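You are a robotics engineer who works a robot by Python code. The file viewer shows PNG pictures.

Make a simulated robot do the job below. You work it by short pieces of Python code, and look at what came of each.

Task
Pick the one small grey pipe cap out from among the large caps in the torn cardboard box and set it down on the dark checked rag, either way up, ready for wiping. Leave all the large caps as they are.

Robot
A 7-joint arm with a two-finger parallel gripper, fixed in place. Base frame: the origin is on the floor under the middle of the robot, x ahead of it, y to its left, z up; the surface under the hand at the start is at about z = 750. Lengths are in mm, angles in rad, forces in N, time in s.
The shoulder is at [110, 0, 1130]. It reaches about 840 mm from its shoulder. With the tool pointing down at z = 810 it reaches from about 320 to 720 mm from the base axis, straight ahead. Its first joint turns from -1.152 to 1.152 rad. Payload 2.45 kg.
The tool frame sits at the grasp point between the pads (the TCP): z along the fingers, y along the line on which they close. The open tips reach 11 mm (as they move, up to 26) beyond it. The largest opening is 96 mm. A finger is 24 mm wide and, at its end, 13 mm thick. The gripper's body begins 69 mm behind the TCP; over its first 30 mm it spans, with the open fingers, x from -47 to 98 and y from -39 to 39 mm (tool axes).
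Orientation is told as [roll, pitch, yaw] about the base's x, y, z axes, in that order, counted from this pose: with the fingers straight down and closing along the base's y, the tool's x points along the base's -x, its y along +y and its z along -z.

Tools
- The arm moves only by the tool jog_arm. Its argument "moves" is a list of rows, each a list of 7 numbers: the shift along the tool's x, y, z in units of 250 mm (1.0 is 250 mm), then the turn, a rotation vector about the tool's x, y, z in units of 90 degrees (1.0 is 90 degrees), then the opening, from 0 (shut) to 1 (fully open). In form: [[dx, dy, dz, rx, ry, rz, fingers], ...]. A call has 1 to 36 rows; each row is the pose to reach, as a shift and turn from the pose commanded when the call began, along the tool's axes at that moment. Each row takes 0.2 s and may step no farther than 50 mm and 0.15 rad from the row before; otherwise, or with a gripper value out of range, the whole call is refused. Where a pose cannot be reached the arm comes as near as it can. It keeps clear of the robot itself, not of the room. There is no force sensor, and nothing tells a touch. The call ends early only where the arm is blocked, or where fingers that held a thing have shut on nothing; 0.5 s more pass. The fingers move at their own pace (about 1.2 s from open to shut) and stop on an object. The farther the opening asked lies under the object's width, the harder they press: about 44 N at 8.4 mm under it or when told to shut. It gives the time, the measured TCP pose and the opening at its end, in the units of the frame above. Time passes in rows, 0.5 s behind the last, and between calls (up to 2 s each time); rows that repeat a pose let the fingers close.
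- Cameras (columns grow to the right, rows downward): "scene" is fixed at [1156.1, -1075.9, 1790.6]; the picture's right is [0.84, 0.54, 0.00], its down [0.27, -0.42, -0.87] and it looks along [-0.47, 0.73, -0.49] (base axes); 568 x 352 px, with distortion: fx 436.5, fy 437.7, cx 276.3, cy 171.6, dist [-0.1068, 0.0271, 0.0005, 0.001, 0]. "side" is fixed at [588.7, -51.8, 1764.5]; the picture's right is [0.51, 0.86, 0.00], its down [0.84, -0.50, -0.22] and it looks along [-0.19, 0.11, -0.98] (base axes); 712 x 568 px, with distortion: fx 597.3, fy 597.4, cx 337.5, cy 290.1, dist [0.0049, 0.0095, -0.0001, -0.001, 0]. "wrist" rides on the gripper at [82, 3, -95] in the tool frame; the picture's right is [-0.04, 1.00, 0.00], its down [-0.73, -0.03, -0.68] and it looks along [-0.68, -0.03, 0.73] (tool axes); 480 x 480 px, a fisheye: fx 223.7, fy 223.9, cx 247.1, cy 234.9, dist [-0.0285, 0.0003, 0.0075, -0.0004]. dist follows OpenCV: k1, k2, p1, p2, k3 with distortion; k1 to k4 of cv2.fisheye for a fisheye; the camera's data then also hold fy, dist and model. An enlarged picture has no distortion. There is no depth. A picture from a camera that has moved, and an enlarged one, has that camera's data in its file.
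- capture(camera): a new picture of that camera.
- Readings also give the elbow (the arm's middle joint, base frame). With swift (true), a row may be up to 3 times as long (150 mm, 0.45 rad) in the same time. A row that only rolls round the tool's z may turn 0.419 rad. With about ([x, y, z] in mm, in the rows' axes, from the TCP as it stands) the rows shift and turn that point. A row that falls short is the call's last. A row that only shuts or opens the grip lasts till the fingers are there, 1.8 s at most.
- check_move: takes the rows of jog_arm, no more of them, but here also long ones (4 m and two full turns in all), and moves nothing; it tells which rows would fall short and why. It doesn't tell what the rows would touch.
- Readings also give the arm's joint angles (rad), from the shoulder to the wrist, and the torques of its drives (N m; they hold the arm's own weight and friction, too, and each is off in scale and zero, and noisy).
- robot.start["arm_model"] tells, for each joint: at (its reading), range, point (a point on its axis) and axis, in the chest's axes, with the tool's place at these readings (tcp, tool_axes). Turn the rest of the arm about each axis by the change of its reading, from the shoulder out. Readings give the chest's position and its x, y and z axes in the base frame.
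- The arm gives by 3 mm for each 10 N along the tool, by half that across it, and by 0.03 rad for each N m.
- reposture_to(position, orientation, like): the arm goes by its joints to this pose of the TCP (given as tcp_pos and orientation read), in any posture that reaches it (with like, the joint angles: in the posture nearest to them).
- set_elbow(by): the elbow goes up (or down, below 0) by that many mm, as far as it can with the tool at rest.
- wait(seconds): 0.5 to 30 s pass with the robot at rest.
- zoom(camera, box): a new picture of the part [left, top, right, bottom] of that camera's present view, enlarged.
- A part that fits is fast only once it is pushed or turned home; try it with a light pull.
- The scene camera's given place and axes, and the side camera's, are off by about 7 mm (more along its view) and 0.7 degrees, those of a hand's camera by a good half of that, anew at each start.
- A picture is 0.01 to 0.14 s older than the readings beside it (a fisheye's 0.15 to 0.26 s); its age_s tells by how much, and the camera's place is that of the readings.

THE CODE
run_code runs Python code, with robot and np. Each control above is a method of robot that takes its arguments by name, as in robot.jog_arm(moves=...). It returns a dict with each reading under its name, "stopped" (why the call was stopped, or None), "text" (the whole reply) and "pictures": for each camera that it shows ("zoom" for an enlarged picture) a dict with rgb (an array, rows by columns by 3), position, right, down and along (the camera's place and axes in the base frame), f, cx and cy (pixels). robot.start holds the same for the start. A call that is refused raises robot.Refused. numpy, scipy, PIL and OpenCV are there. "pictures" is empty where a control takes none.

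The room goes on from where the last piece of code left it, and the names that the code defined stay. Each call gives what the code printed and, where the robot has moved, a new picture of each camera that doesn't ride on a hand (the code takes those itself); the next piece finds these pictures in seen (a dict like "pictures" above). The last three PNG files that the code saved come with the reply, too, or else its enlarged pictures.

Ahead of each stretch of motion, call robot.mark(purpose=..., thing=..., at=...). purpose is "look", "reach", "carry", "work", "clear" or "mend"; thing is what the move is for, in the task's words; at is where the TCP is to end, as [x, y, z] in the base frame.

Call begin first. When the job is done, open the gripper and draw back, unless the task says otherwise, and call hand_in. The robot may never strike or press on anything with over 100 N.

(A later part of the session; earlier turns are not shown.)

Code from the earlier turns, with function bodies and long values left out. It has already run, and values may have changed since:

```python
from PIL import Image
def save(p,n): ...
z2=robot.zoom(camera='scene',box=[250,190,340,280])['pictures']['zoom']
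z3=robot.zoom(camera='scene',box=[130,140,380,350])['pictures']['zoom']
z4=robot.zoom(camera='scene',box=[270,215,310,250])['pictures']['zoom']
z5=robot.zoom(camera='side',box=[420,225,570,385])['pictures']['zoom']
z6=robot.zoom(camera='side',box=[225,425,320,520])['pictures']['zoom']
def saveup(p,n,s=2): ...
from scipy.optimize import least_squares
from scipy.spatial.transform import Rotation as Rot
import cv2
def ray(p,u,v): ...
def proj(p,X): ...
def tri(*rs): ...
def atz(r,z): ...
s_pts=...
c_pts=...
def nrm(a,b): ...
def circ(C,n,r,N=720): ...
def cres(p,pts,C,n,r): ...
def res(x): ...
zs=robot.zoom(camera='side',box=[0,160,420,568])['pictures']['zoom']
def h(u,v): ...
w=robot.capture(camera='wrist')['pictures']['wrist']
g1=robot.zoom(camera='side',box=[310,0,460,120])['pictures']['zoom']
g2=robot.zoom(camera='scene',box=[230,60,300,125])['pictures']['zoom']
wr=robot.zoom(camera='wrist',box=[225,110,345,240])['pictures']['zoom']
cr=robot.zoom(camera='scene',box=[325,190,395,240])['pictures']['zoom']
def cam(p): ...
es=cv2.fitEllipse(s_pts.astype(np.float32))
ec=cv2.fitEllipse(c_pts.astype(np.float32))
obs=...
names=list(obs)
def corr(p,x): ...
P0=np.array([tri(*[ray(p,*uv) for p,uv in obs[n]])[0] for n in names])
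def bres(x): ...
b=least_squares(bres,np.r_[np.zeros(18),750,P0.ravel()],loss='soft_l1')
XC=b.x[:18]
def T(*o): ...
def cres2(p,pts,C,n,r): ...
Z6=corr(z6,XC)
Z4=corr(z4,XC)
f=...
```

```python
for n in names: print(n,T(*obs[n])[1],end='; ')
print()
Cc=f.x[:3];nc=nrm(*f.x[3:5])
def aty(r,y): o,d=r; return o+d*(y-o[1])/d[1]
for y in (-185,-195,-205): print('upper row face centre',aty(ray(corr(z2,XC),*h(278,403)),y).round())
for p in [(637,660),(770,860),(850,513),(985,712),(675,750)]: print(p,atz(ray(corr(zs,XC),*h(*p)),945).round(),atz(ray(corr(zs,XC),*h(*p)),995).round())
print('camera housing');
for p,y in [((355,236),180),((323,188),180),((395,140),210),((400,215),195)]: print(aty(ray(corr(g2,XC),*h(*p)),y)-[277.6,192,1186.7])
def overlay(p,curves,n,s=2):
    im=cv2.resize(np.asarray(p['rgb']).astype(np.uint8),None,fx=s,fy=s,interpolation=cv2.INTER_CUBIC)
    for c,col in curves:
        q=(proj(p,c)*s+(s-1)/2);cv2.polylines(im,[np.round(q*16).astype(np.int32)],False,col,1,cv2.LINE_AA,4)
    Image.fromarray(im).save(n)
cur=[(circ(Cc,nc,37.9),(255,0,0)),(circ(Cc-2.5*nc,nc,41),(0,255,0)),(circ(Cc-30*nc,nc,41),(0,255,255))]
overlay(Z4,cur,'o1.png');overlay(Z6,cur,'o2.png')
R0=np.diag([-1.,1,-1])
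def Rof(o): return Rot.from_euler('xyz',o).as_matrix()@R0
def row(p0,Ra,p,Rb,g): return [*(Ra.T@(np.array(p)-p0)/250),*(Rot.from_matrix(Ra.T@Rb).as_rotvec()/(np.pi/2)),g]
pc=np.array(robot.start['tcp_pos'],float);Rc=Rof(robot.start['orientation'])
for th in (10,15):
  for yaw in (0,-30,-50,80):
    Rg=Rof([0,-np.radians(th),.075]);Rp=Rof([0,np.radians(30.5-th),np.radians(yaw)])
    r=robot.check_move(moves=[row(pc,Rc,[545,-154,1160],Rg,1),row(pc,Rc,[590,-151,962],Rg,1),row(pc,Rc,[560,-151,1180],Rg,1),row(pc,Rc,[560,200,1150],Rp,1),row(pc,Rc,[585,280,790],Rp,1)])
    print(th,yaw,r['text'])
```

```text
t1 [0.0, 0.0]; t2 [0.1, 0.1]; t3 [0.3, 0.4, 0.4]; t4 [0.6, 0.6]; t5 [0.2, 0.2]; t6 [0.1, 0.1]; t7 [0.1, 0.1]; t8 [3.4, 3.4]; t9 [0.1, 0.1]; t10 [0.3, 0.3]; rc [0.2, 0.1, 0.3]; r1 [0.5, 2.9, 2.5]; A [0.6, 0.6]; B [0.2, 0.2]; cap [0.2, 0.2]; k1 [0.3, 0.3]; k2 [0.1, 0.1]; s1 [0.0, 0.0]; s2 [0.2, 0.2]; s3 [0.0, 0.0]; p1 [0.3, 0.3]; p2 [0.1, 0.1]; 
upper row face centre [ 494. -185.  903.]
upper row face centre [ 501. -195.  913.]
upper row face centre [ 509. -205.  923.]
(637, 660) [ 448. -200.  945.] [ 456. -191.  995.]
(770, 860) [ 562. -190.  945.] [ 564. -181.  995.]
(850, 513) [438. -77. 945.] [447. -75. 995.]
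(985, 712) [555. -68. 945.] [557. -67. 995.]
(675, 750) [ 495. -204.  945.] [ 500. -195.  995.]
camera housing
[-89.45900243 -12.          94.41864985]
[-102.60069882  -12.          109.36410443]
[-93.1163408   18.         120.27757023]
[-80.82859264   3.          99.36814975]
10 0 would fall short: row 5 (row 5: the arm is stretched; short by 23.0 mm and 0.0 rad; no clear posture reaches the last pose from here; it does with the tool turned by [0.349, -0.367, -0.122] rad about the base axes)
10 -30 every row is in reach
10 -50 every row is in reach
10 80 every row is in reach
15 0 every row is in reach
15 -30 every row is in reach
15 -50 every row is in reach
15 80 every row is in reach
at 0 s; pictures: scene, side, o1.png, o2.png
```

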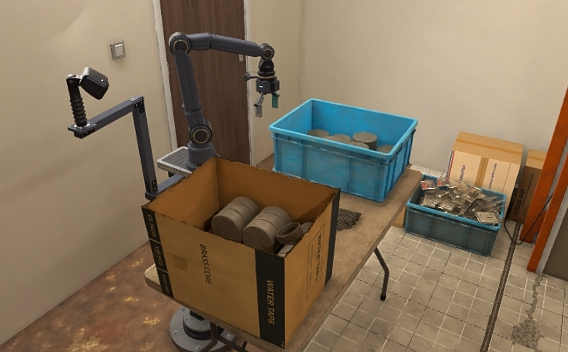

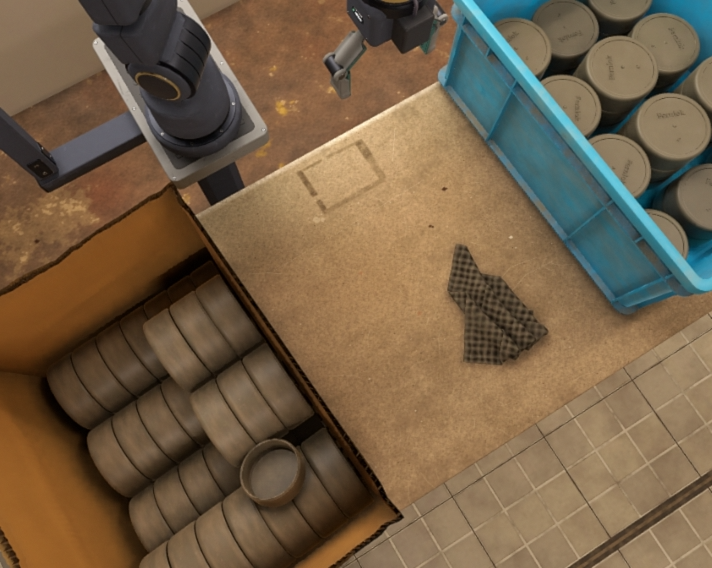

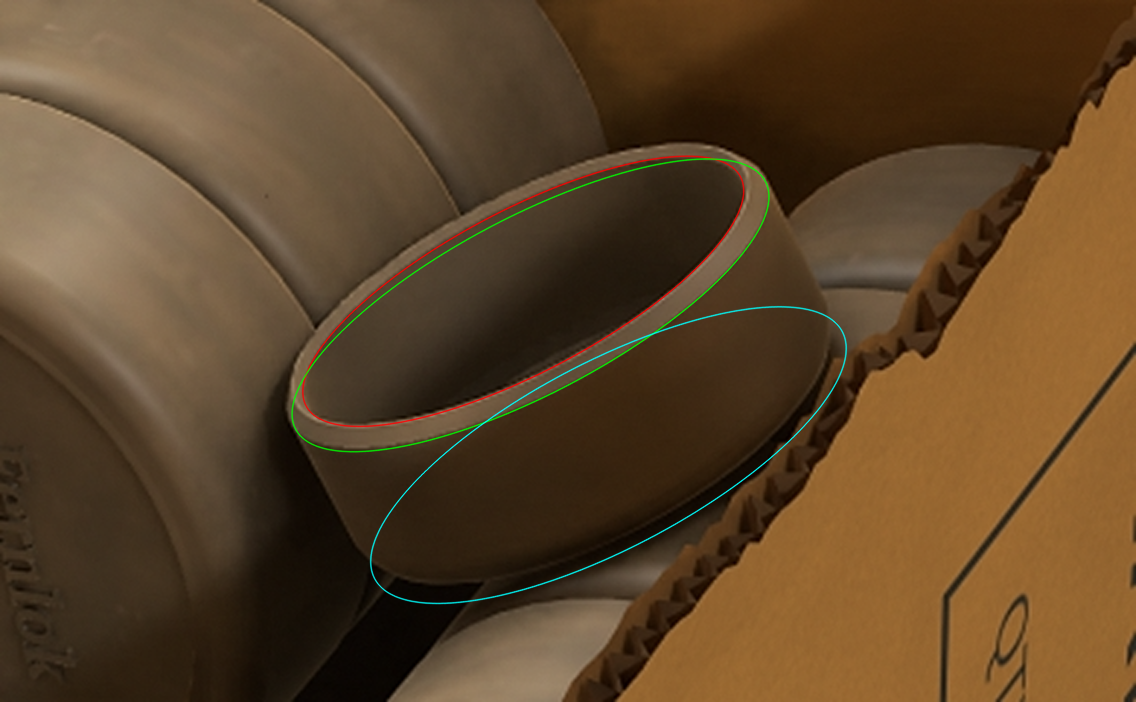

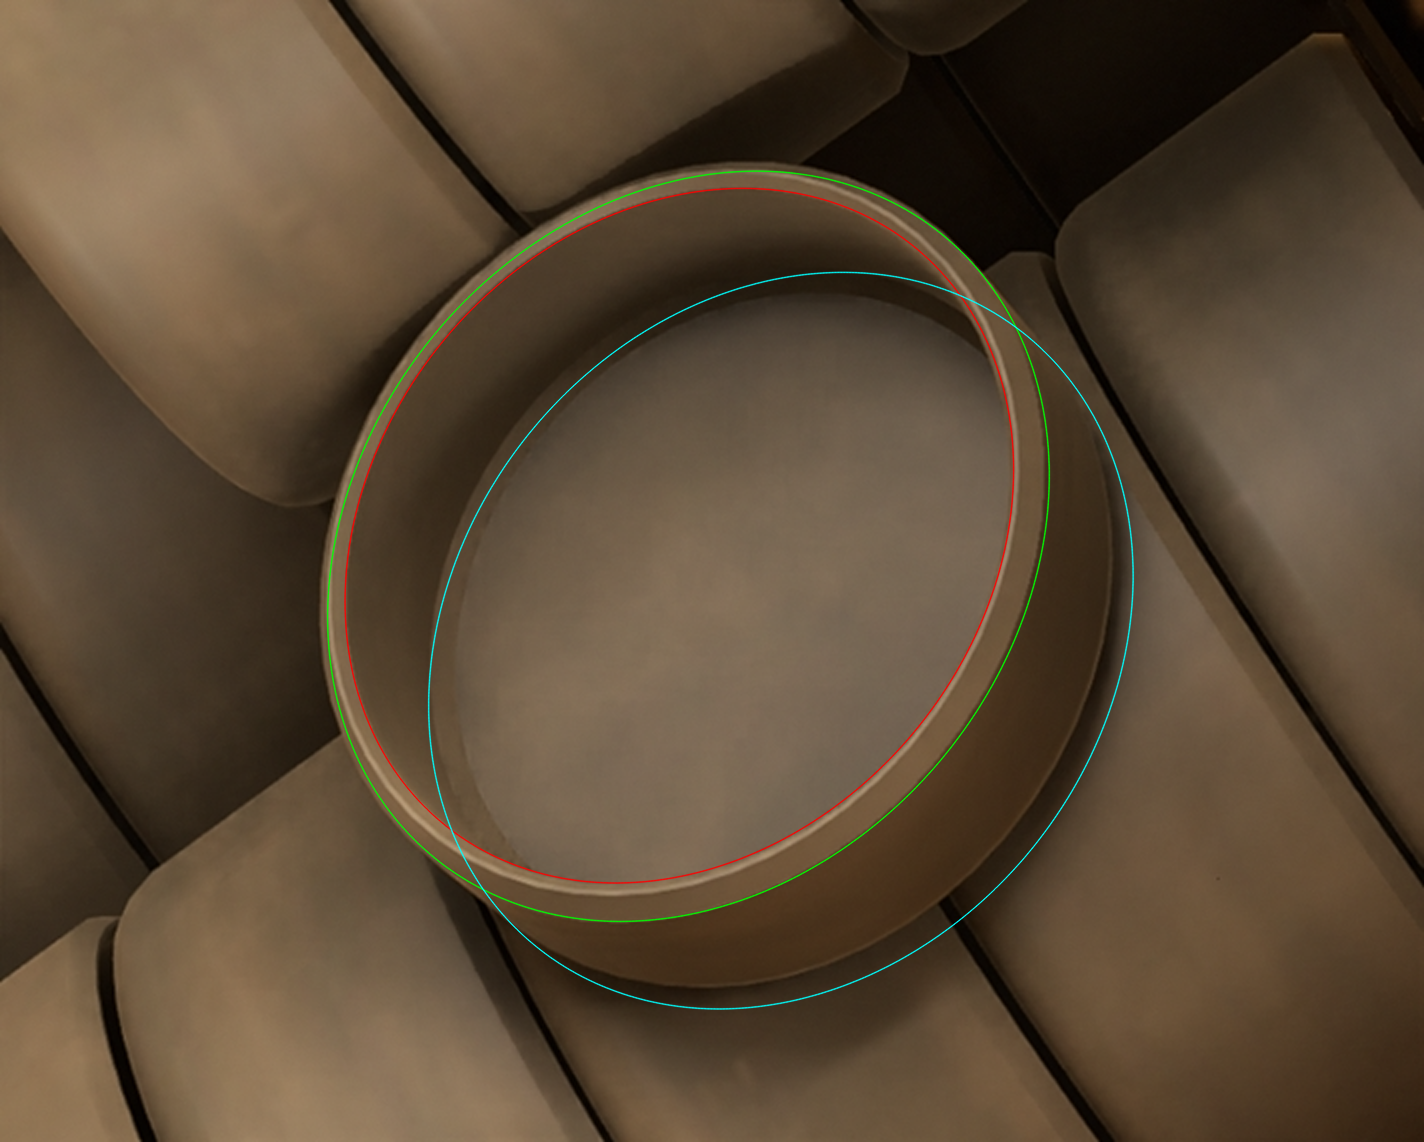

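```python
del obs['t8'];obs['r1']=[obs['r1'][0],obs['r1'][2]];names=list(obs)
P0=np.array([tri(*[ray(p,*uv) for p,uv in obs[n]])[0] for n in names])
b=least_squares(bres,np.r_[np.zeros(18),750,P0.ravel()],loss='soft_l1');XC=b.x[:18];print(b.x[18],b.cost)
Z6=corr(z6,XC);Z4=corr(z4,XC)
f=least_squares(lambda x:np.r_[cres2(Z6,s_pts,x[:3],nrm(*x[3:5]),x[5]),cres2(Z4,c_pts,x[:3],nrm(*x[3:5]),x[5])],f.x)
Cc=f.x[:3];nc=nrm(*f.x[3:5]);print(Cc,nc,f.x[5],T(*obs['r1']))
yaw=np.arctan2(-nc[1],-nc[0]);Rg=Rof([0,-np.radians(22),yaw]);G=Cc-5*nc
pre=G-75*Rg[:,2];print(yaw,G,pre)
from math import comb
def bez(ctrl,n):
    ctrl=np.array(ctrl,float);k=len(ctrl)-1;t=np.linspace(0,1,600)
    P=sum(comb(k,i)*np.outer(t**i*(1-t)**(k-i),ctrl[i]) for i in range(k+1))
    L=np.r_[0,np.cumsum(np.linalg.norm(np.diff(P,axis=0),axis=1))];u=np.arange(1,n+1)/n;s=u*u*(3-2*u)
    return np.array([np.interp(s*L[-1],L,P[:,j]) for j in range(3)]).T,s
def slerp(Ra,Rb,s): return Ra@Rot.from_rotvec(Rot.from_matrix(Ra.T@Rb).as_rotvec()*s).as_matrix()
def plan(ctrl,Rb,n,g,s0=0,s1=1):
    P,s=bez([pc]+list(ctrl),n);a=np.clip((s-s0)/(s1-s0),0,1);a=a*a*(3-2*a)
    return [row(pc,Rc,p,slerp(Rc,Rb,ai),g) for p,ai in zip(P,a)],P
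rows,P=plan([[430,-10,1190],[500,-165,1200],pre-110*Rg[:,2],pre],Rg,20,1,0,.9)
print(P.round());ck=robot.check_move(moves=rows)['text'];print(ck)
assert all(p[2]>1135 for p in P if p[1]>-130), 'low over wall'
assert 'every row' in ck
robot.mark(purpose='reach',thing='small grey pipe cap',at=G.round(1).tolist())
r=robot.jog_arm(moves=rows);print(r['text']);pc=pre.copy();Rc=Rg.copy()
w=robot.capture(camera='wrist')['pictures']['wrist'];saveup(w,'w.png')
w1=robot.zoom(camera='wrist',box=[150,80,350,260])['pictures']['zoom']
overlay(corr(w1,XC),[(circ(Cc,nc,37.9),(255,0,0))],'w1.png')
```

```text
747.2034645065772 6.779326227215195
[ 585.35058025 -151.49063929  969.3497367 ] [-0.50616385 -0.0291901   0.86194321] 37.89866763867262 (array([593.5, 272.9, 767.1]), [0.8, 0.8])
0.057605466082803224 [ 587.88139949 -151.34468879  965.04002065] [ 559.832508   -152.96224789 1034.57880975]
[[ 280.  189. 1187.]
 [ 287.  180. 1187.]
 [ 297.  166. 1187.]
 [ 311.  147. 1188.]
 [ 327.  124. 1188.]
 [ 345.   98. 1188.]
 [ 365.   69. 1189.]
 [ 386.   38. 1188.]
 [ 407.    5. 1188.]
 [ 429.  -29. 1185.]
 [ 450.  -62. 1181.]
 [ 472.  -94. 1173.]
 [ 493. -121. 1159.]
 [ 512. -141. 1138.]
 [ 527. -151. 1111.]
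 [ 539. -153. 1086.]
 [ 548. -154. 1065.]
 [ 554. -153. 1048.]
 [ 558. -153. 1038.]
 [ 560. -153. 1035.]]
every row is in reach
t: 4.3
tcp_pos: [559.6, -153.1, 1032.9]
orientation: [0.0, -0.385, 0.058]
gripper_width: 96.1
joint angles: [-0.068, 0.503, -0.606, 1.864, 0.808, 0.653, -1.096]
joint torques: [-0.29, -11.41, -1.84, -4.09, 0.23, -0.34, 0.04]
elbow: [284.8, -4.2, 1401.6]
joints allow a turn about the tool's z of: [4.363, -2.967]
chest position: [110.9, -0.3, 1129.5]
chest axes: [[1.0, 0.0, 0.0], [0.0, 1.0, 0.0], [0.0, 0.0, 1.0]]
at 4 s; pictures: scene, side, w.png, w1.png
```

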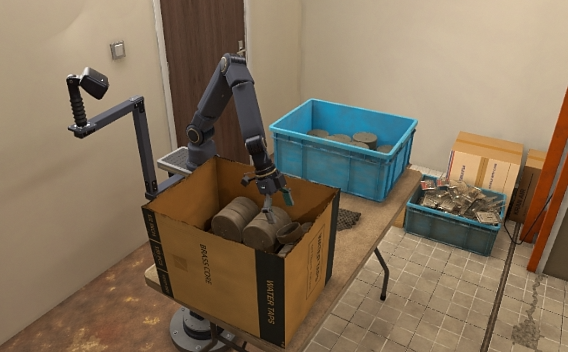

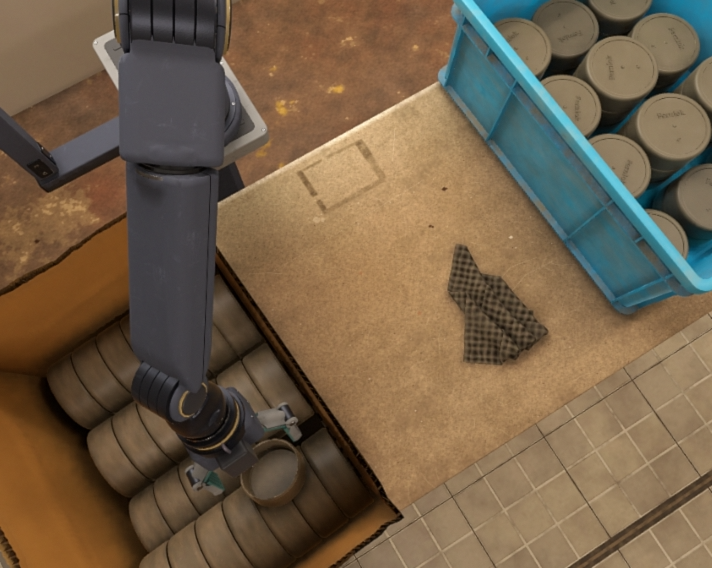

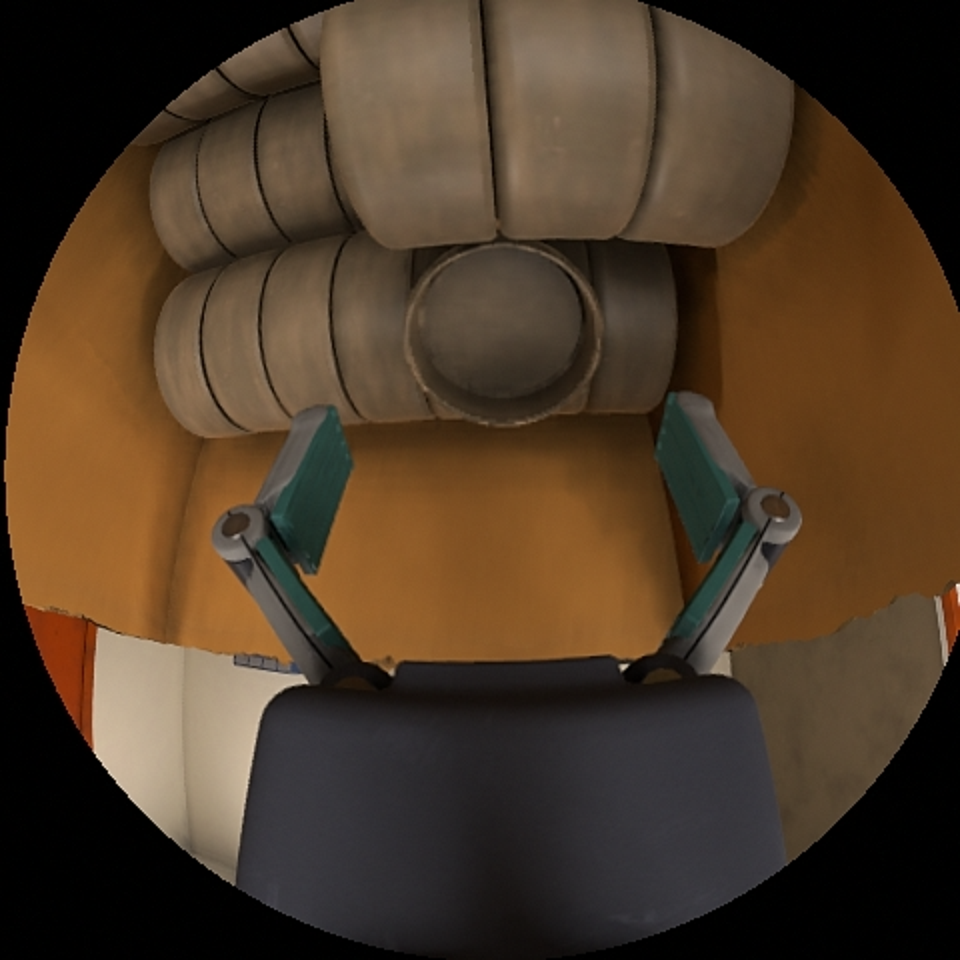

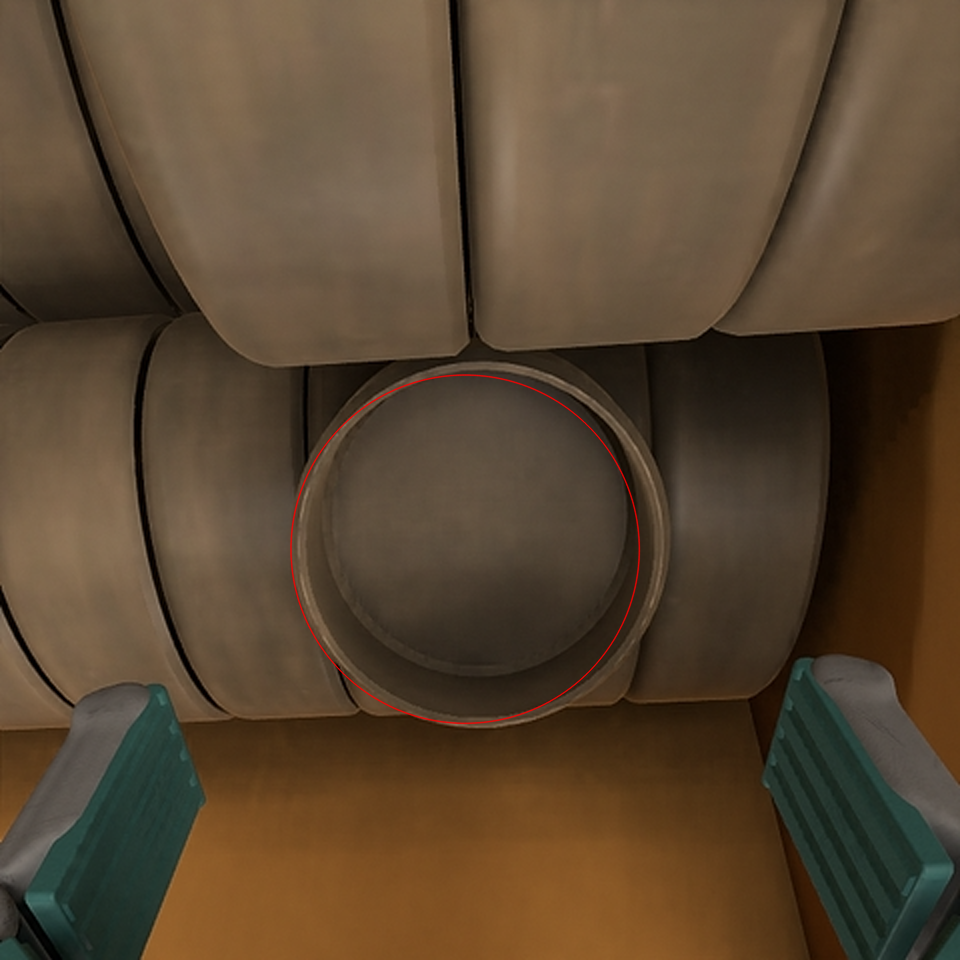

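```python
pm=np.array(r['tcp_pos']);Rm=Rof(r['orientation'])
tips=np.array([[11.7,-48,11],[-11.7,-48,11],[11.7,48,11],[-11.7,48,11]])@Rm.T+pm
print(proj(corr(w1,XC),tips)*2+.5,proj(w1,tips)*2+.5,w1['f'])
s2=robot.zoom(camera='side',box=[175,395,320,515])['pictures']['zoom']
c2=robot.zoom(camera='scene',box=[245,185,320,250])['pictures']['zoom']
cur=[(circ(Cc,nc,37.9),(255,0,0)),(tips[:2],(255,255,0)),(tips[2:],(255,255,0))]
overlay(corr(s2,XC),cur,'s2.png');overlay(corr(c2,XC),cur,'c2.png')
```

```text
[[157.54566936 681.07006459]
 [197.24652603 791.56605446]
 [772.04274503 659.67207974]
 [742.0780184  774.64707049]] [[160.78956886 687.34536241]
 [199.42496219 796.04368979]
 [767.26026295 667.10559796]
 [738.01181102 779.94738654]] 397.5
at 4 s; pictures: s2.png, c2.png
```

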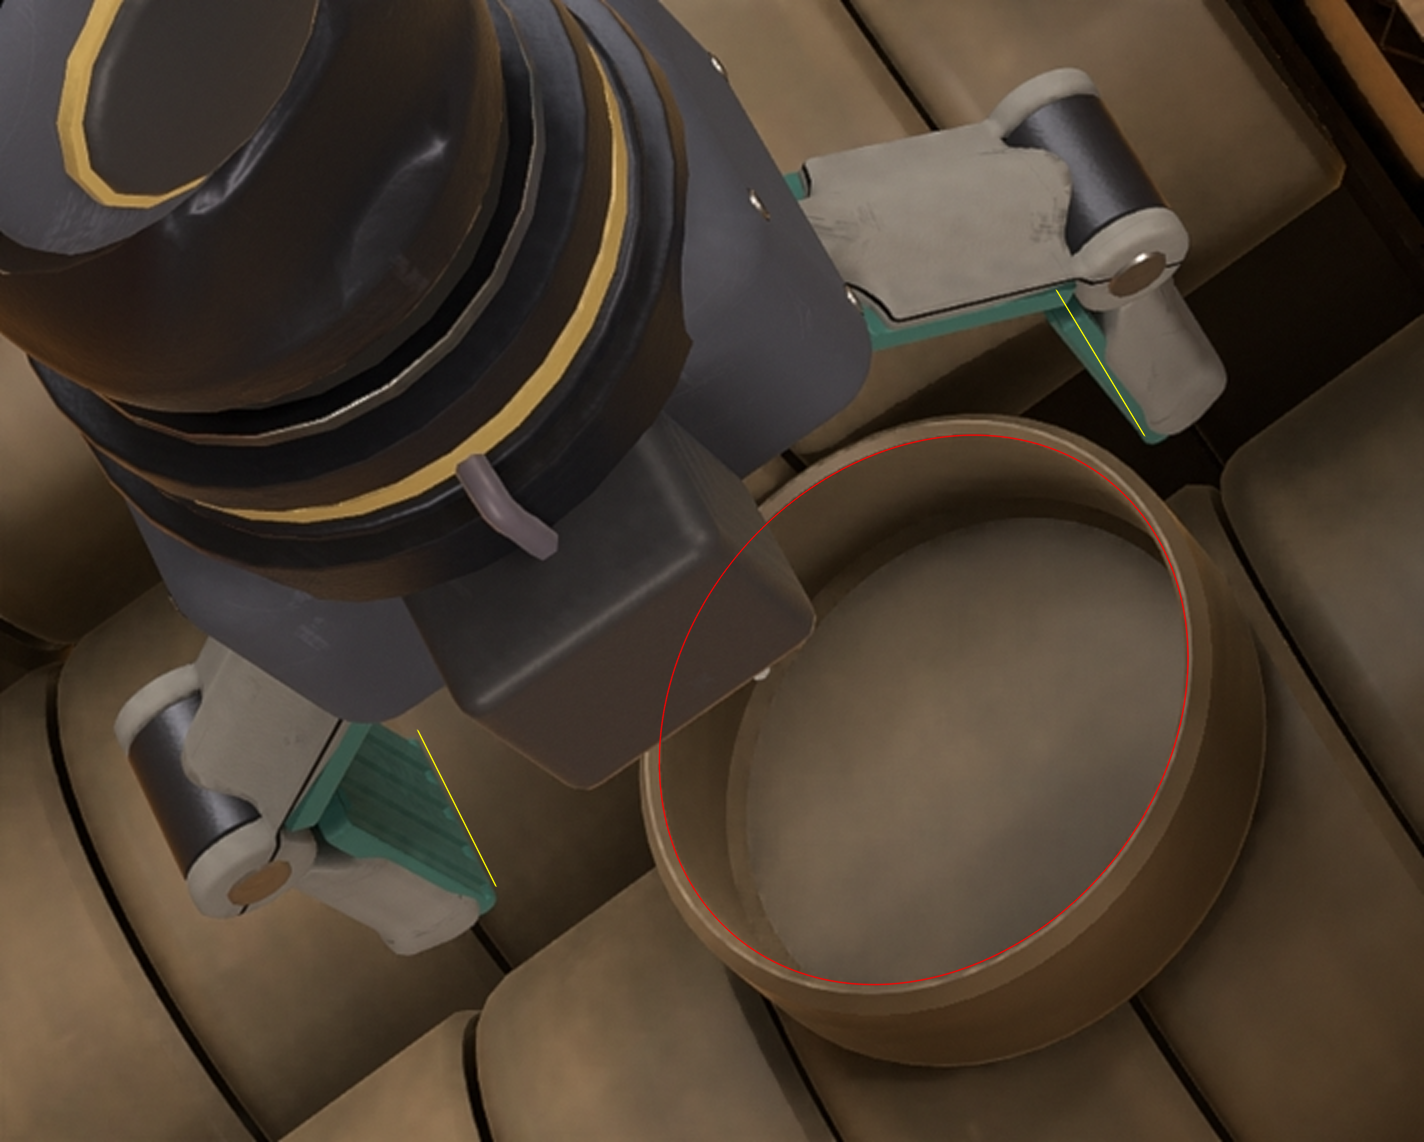

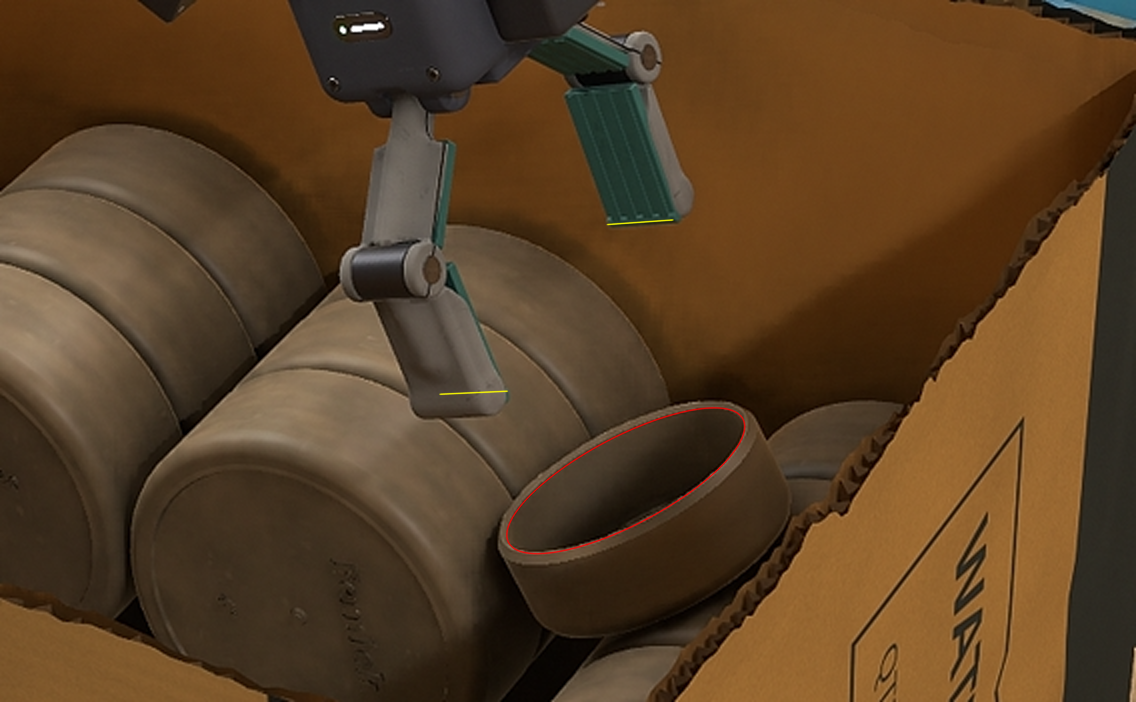

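```python
Gc=G+[-.5,0,1.0]
rows,P=plan([Gc],Rg,7,1)
rows.append(rows[-1][:6]+[0.75])
robot.mark(purpose='reach',thing='small grey pipe cap',at=Gc.round(1).tolist())
r=robot.jog_arm(moves=rows);print(r['text']);pc=Gc.copy()
pg=np.array(r['tcp_pos']);Rgm=Rof(r['orientation'])
w2=robot.zoom(camera='wrist',box=[130,110,370,330])['pictures']['zoom'];saveup(w2,'w2.png')
c3=robot.zoom(camera='scene',box=[245,185,320,250])['pictures']['zoom']
overlay(corr(c3,XC),[(circ(Cc,nc,37.9),(255,0,0))],'c3.png')
```

```text
t: 7.6
tcp_pos: [588.3, -151.7, 965.5]
orientation: [0.0, -0.384, 0.057]
gripper_width: 80.8
joint angles: [0.012, 0.688, -0.487, 1.801, 0.979, 0.552, -1.222]
joint torques: [-0.06, -12.62, -2.01, -4.02, 0.16, -0.14, 0.09]
elbow: [334.2, -17.8, 1363.6]
joints allow a turn about the tool's z of: [4.363, -3.316]
chest position: [110.9, -0.3, 1129.5]
chest axes: [[1.0, 0.0, 0.0], [0.0, 1.0, 0.0], [0.0, 0.0, 1.0]]
at 8 s; pictures: scene, side, w2.png, c3.png
```

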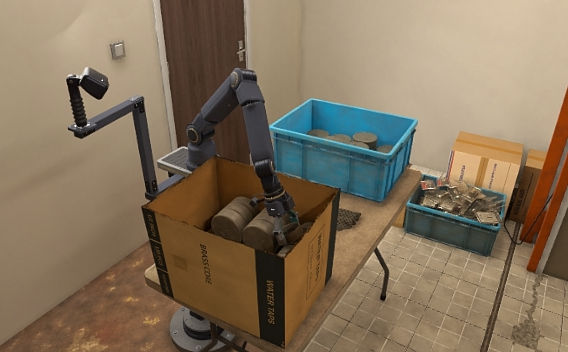

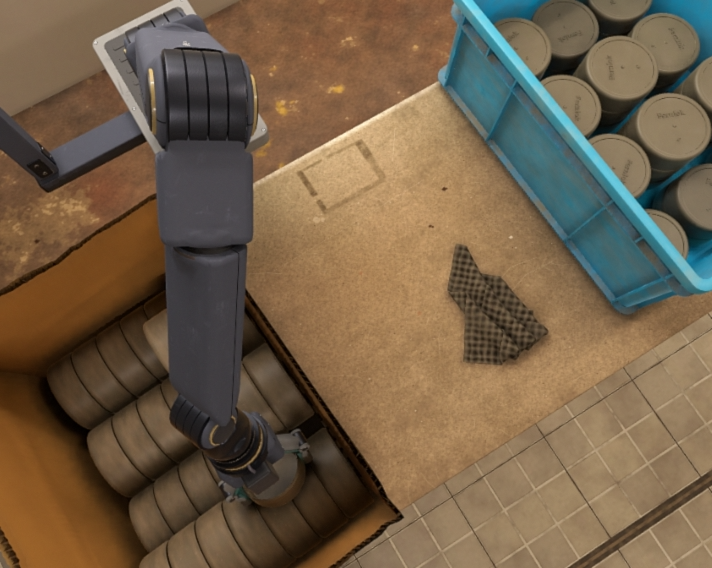

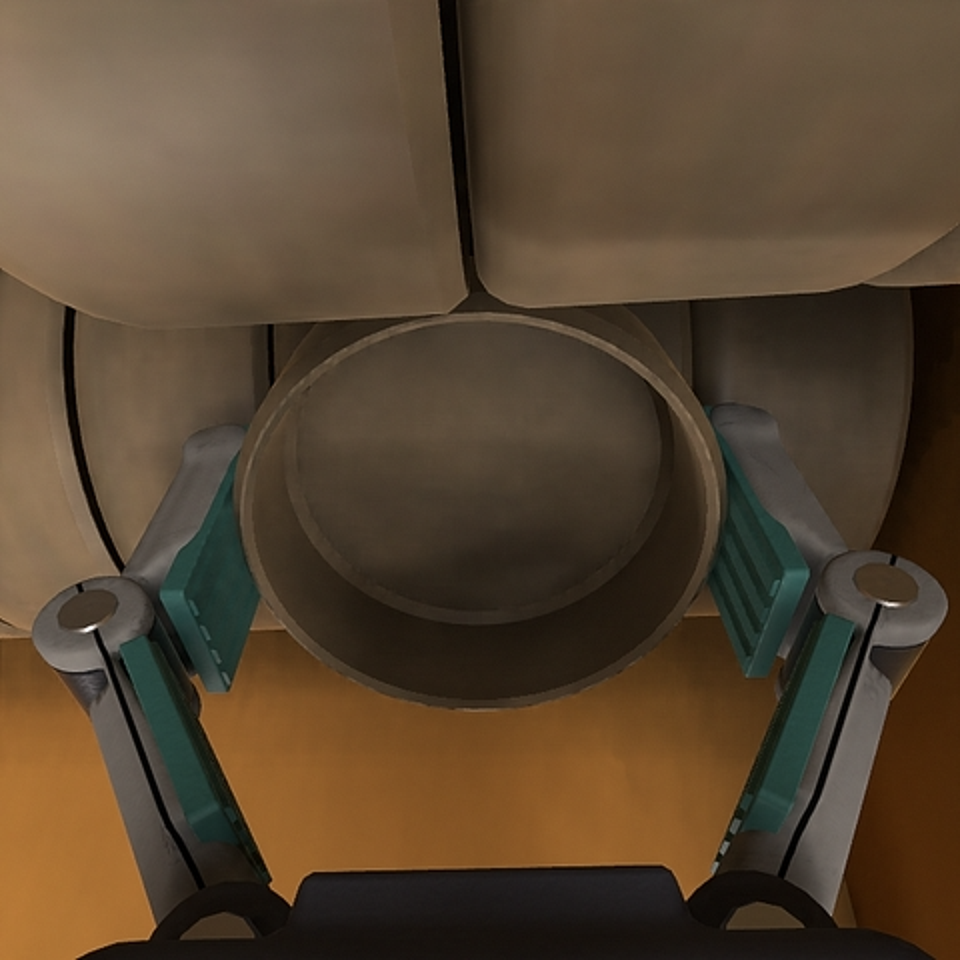

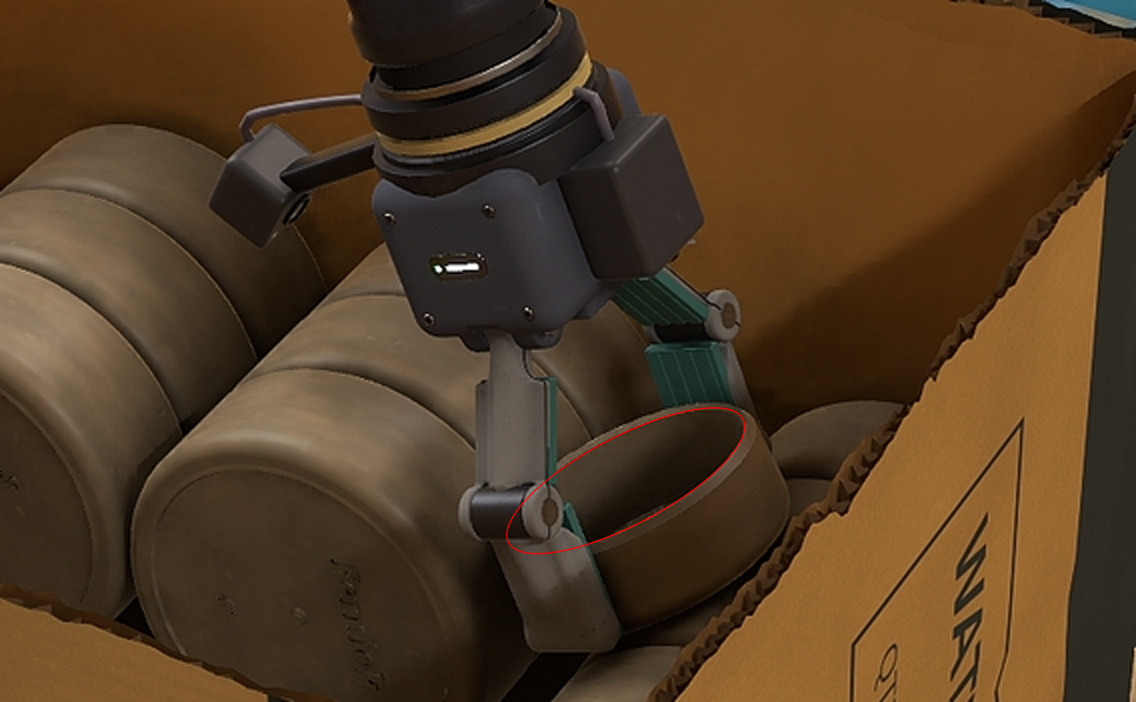

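```python
from scipy.ndimage import gaussian_filter as gf, map_coordinates as mc
xs=np.arange(480,660,.5);ys=np.arange(180,360,.5);XX,YY=np.meshgrid(xs,ys,indexing='ij');Zs=np.arange(745,785,.5)
def warp(p,Z,col=False):
    q=proj(corr(p,XC),np.c_[XX.ravel(),YY.ravel(),(XX*0+Z).ravel()]);im=np.asarray(p['rgb']).astype(float)
    if col: return np.dstack([mc(im[...,k],[q[:,1],q[:,0]],order=1).reshape(XX.shape) for k in range(3)])
    return mc(np.log(im.mean(2)+10),[q[:,1],q[:,0]],order=1,mode='nearest').reshape(XX.shape),q[:,0].reshape(XX.shape)
def ncc(a,b,s=6):
    a=a-gf(a,8);b=b-gf(b,8);return gf(a*b,s)/np.sqrt(gf(a*a,s)*gf(b*b,s)+1e-9)
sc=[]
for z in Zs:
    a,_=warp(z5,z);b_,_=warp(wr,z);c_,u=warp(cr,z)
    sc.append(ncc(a,b_)+.4*(u>135)*np.maximum(ncc(a,c_),0))
sc=np.array(sc);H=Zs[gf(sc,(0,3,2)).argmax(0)];Q=sc.max(0)
print('    ',ys[100:330:10].astype(int))
for i in range(40,330,20): print(int(xs[i]),H[i,100:330:10].round().astype(int))
hm=cv2.applyColorMap(((H-745)/40*255).astype(np.uint8),cv2.COLORMAP_JET)[...,::-1]*(Q>.55)[...,None]
Image.fromarray(np.hstack([warp(z5,765,True),warp(wr,765,True),hm]).astype(np.uint8)).resize((1620,540)).save('hm.png')
```

```text
[230 235 240 245 250 255 260 265 270 275 280 285 290 295 300 305 310 315
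 320 325 330 335 340]
500 [754 756 756 756 754 752 750 752 754 756 758 759 760 758 752 752 752 750
 748 748 747 747 747]
510 [748 754 754 754 752 754 754 752 754 756 758 760 760 760 752 750 750 751
 751 752 747 747 747]
520 [748 752 756 758 758 759 757 753 754 756 760 762 763 762 748 750 751 754
 754 754 754 748 747]
530 [748 754 756 759 760 761 758 754 754 758 761 764 764 762 756 752 754 754
 757 756 755 752 747]
540 [752 755 758 760 762 762 760 755 756 761 762 764 765 764 778 753 755 757
 758 757 756 756 747]
550 [752 754 756 760 762 763 759 758 758 762 764 766 766 764 756 755 757 758
 760 758 758 757 746]
560 [751 752 756 760 763 764 762 760 759 762 764 766 767 766 759 758 758 758
 760 758 758 758 748]
570 [750 752 754 760 762 766 766 753 756 762 764 766 768 766 764 756 758 760
 760 760 759 759 758]
580 [750 751 754 758 763 766 766 766 760 761 764 766 768 768 758 758 758 759
 760 760 760 758 756]
590 [749 750 752 758 762 766 768 768 766 758 764 768 769 769 768 774 758 760
 760 760 760 757 752]
600 [749 749 751 755 760 764 770 772 772 763 763 766 770 770 769 768 762 762
 762 762 760 760 758]
610 [748 749 750 752 756 770 774 774 772 771 765 768 770 772 771 770 765 763
 763 762 760 758 758]
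620 [750 749 749 750 767 772 774 776 774 766 765 770 771 772 772 772 767 766
 765 764 764 761 760]
630 [750 750 750 769 769 770 778 776 775 774 770 770 771 772 774 773 771 760
 766 764 763 762 762]
640 [747 748 750 760 760 762 767 762 784 748 746 760 760 746 766 760 758 758
 758 762 762 762 760]
at 8 s; pictures: hm.png
```

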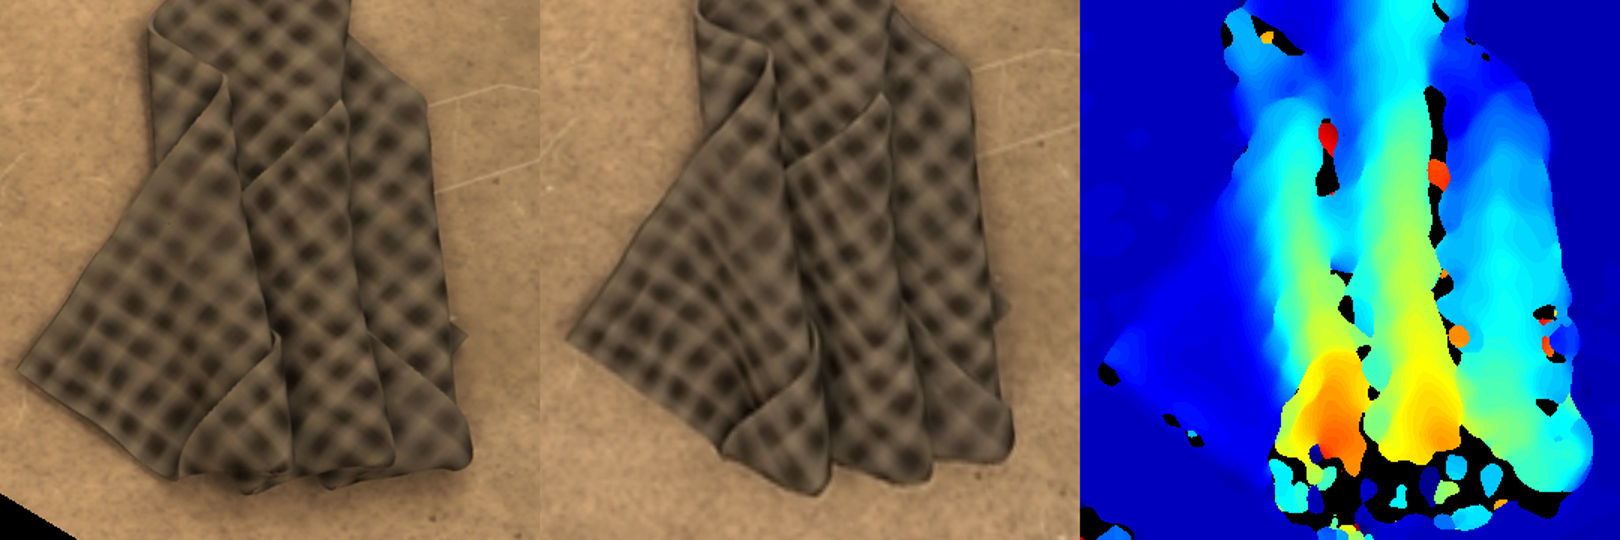

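```python
n_t=Rgm.T@nc;C_t=Rgm.T@(Cc-pg);print(n_t,C_t)
Rp=Rof([0,np.radians(2.2),yaw]);npl=Rp@n_t
Bt=np.array([572,276,768.]);Pl=Bt+29*npl-Rp@C_t;print(npl,Pl)
above=Pl+[0,0,22]
rows,P=plan([[588,-152,1170],[565,-190,1310],[550,130,1290],[570,290,1130],above+[0,0,120],above],Rp,30,.75,.1,.8)
def wall_clear(p,R):
    pts=np.vstack([circ(C_t,n_t,41,40),circ(C_t-30*n_t,n_t,41,40),[[sx*14,sy*y,z] for sx in(-1,1) for sy in(-1,1) for y,z in((56,17),(66,-30),(40,-70))],[[100,s*18,-90] for s in(-1,1)]])@R.T+p
    wy=-73.8+(pts[:,0]-241)*.078
    return np.hypot(pts[:,1]-wy,np.maximum(pts[:,2]-1102,0)).min()
cl=[wall_clear(p,Rc@Rot.from_rotvec(np.array(rw[3:6])*np.pi/2).as_matrix()) for p,rw in zip(P,rows)]
print(np.c_[P,cl].round());ck=robot.check_move(moves=rows)['text'];print(ck)
assert min(cl)>28 and 'every row' in ck
robot.mark(purpose='carry',thing='small grey pipe cap',at=Pl.round(1).tolist())
r=robot.jog_arm(moves=rows);print(r['text']);pc=above.copy();Rc=Rp.copy()
def look(tag):
    pm=np.array(r['tcp_pos']);Rm=Rof(r['orientation']);C=pm+Rm@C_t;n=Rm@n_t
    c=robot.zoom(camera='scene',box=[315,180,375,235])['pictures']['zoom']
    overlay(corr(c,XC),[(circ(C,n,37.9),(255,0,0)),(circ(C-29*n,n,37),(0,255,255))],tag+'c.png')
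    w=robot.zoom(camera='wrist',box=[130,110,370,330])['pictures']['zoom'];saveup(w,tag+'w.png')
    s=robot.zoom(camera='side',box=[420,225,570,385])['pictures']['zoom'];save(s,tag+'s.png')
    return c,w,s
L1=look('a')
```

```text
[ 1.47169737e-01 -3.06974213e-04 -9.89111204e-01] [ 1.27688909  0.3770466  -4.66805865]
[-0.10889282 -0.00658725  0.99403167] [569.95874826 275.4956924  792.11328357]
[[ 587. -151.  969.   38.]
 [ 587. -151.  977.   38.]
 [ 587. -152.  991.   38.]
 [ 587. -152. 1010.   38.]
 [ 587. -152. 1032.   39.]
 [ 586. -152. 1059.   38.]
 [ 584. -150. 1089.   37.]
 [ 582. -144. 1122.   41.]
 [ 579. -132. 1157.   44.]
 [ 575. -110. 1188.   59.]
 [ 572.  -77. 1211.   70.]
 [ 569.  -36. 1221.   80.]
 [ 566.    7. 1220.   88.]
 [ 565.   51. 1210.   99.]
 [ 564.   92. 1193.  111.]
 [ 564.  130. 1170.  133.]
 [ 565.  165. 1143.  159.]
 [ 565.  194. 1111.  181.]
 [ 566.  219. 1077.  201.]
 [ 567.  239. 1041.  221.]
 [ 568.  253. 1005.  235.]
 [ 569.  263.  970.  245.]
 [ 569.  270.  937.  251.]
 [ 570.  273.  907.  255.]
 [ 570.  275.  880.  257.]
 [ 570.  276.  858.  257.]
 [ 570.  276.  839.  257.]
 [ 570.  276.  826.  257.]
 [ 570.  275.  817.  257.]
 [ 570.  275.  814.  257.]]
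every row is in reach
t: 13.9
tcp_pos: [570.5, 276.4, 810.9]
orientation: [0.001, 0.036, 0.057]
gripper_width: 80.8
joint angles: [-0.77, 1.269, -0.464, 1.127, 0.599, 0.908, 0.15]
joint torques: [0.03, -17.03, -2.29, -3.44, 0.05, 0.06, 0.03]
elbow: [341.6, 207.1, 1202.2]
joints allow a turn about the tool's z of: [2.967, -3.84]
chest position: [110.9, -0.3, 1129.5]
chest axes: [[1.0, 0.0, 0.0], [0.0, 1.0, 0.0], [0.0, 0.0, 1.0]]
at 14 s; pictures: scene, side, ac.png, aw.png, as.png
```

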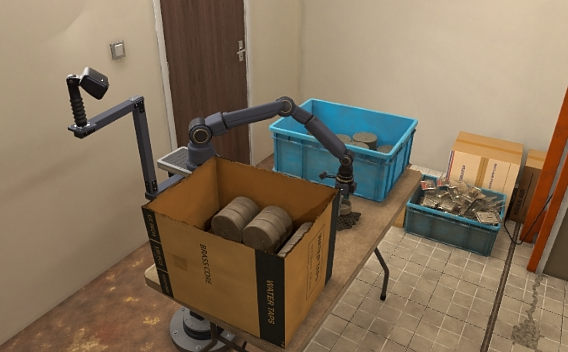

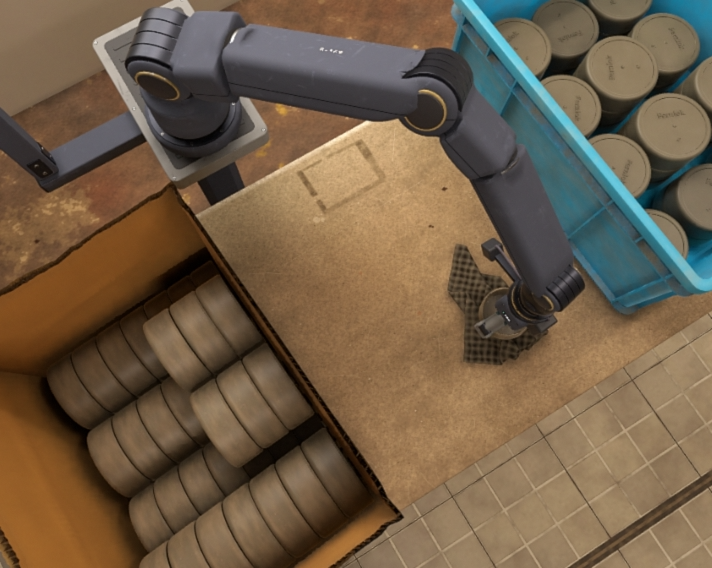

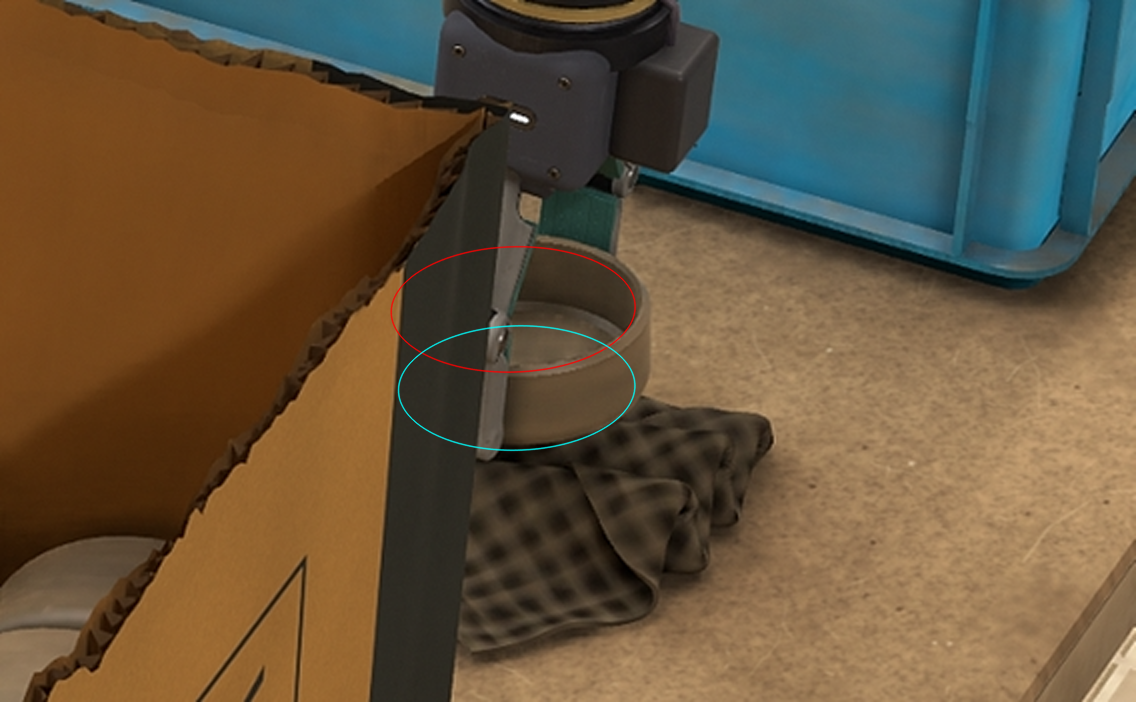

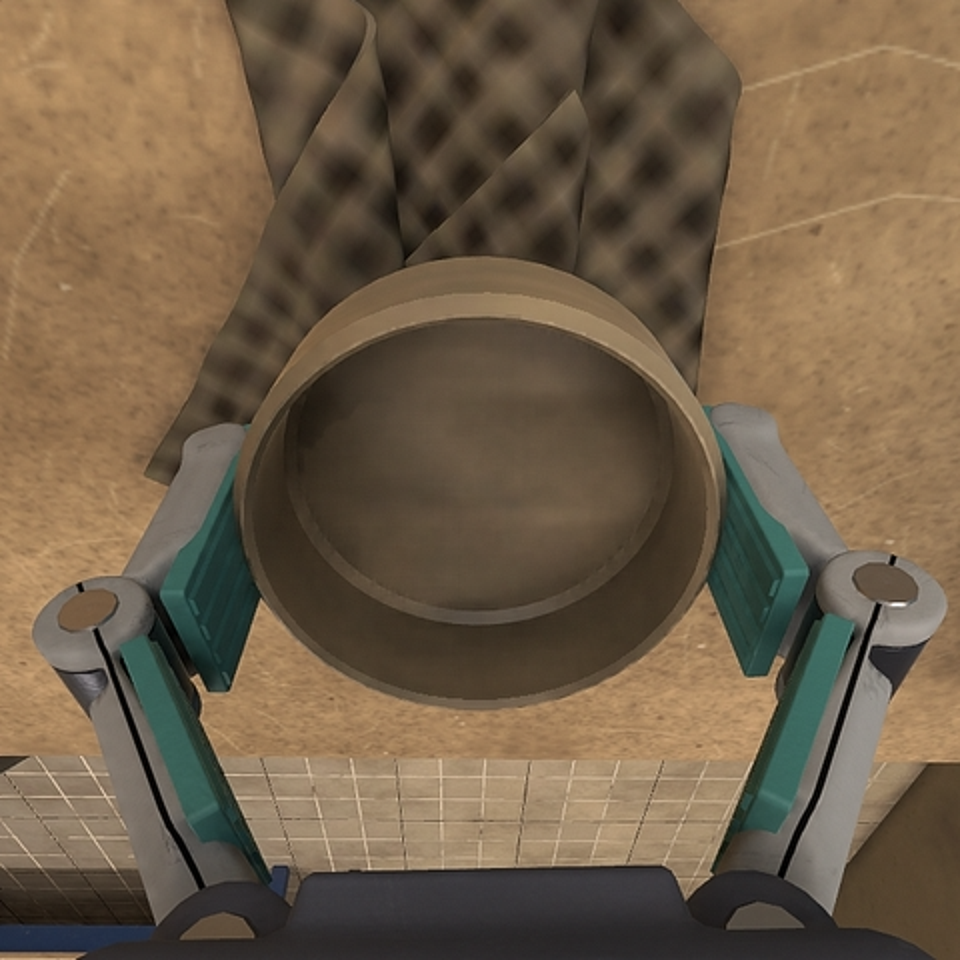

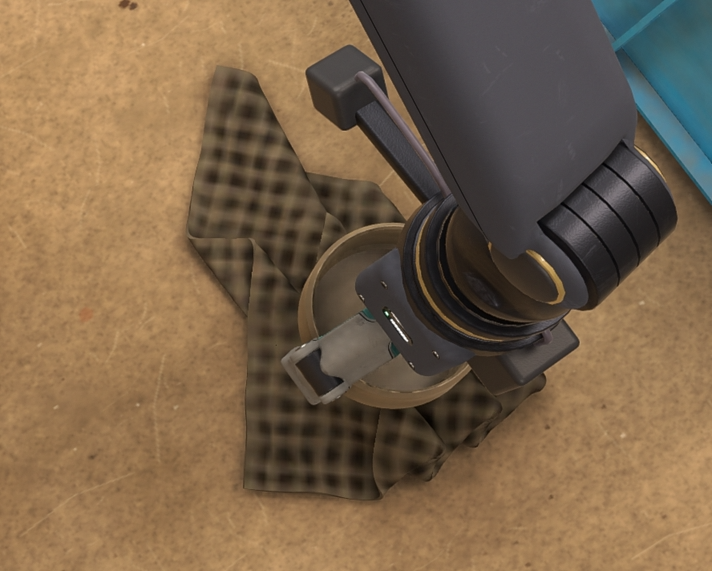

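```python
tgt=pc+[0,0,-21]
rows,P=plan([tgt],Rp,5,.75)
robot.mark(purpose='carry',thing='small grey pipe cap',at=tgt.round(1).tolist())
r=robot.jog_arm(moves=rows);print(r['text']);pc=tgt.copy();print(pc)
L2=look('b')
```

```text
t: 15.4
tcp_pos: [571.7, 276.1, 792.3]
orientation: [-0.001, 0.036, 0.057]
gripper_width: 80.8
joint angles: [-0.77, 1.319, -0.476, 1.101, 0.634, 0.894, 0.138]
joint torques: [-0.55, -17.15, -2.34, -3.22, 0.04, 0.09, 0.08]
elbow: [346.1, 212.2, 1186.5]
joints allow a turn about the tool's z of: [2.967, -3.84]
chest position: [110.9, -0.3, 1129.5]
chest axes: [[1.0, 0.0, 0.0], [0.0, 1.0, 0.0], [0.0, 0.0, 1.0]]
[569.95874826 275.4956924  793.11328357]
at 15 s; pictures: scene, side, bc.png, bw.png, bs.png
```

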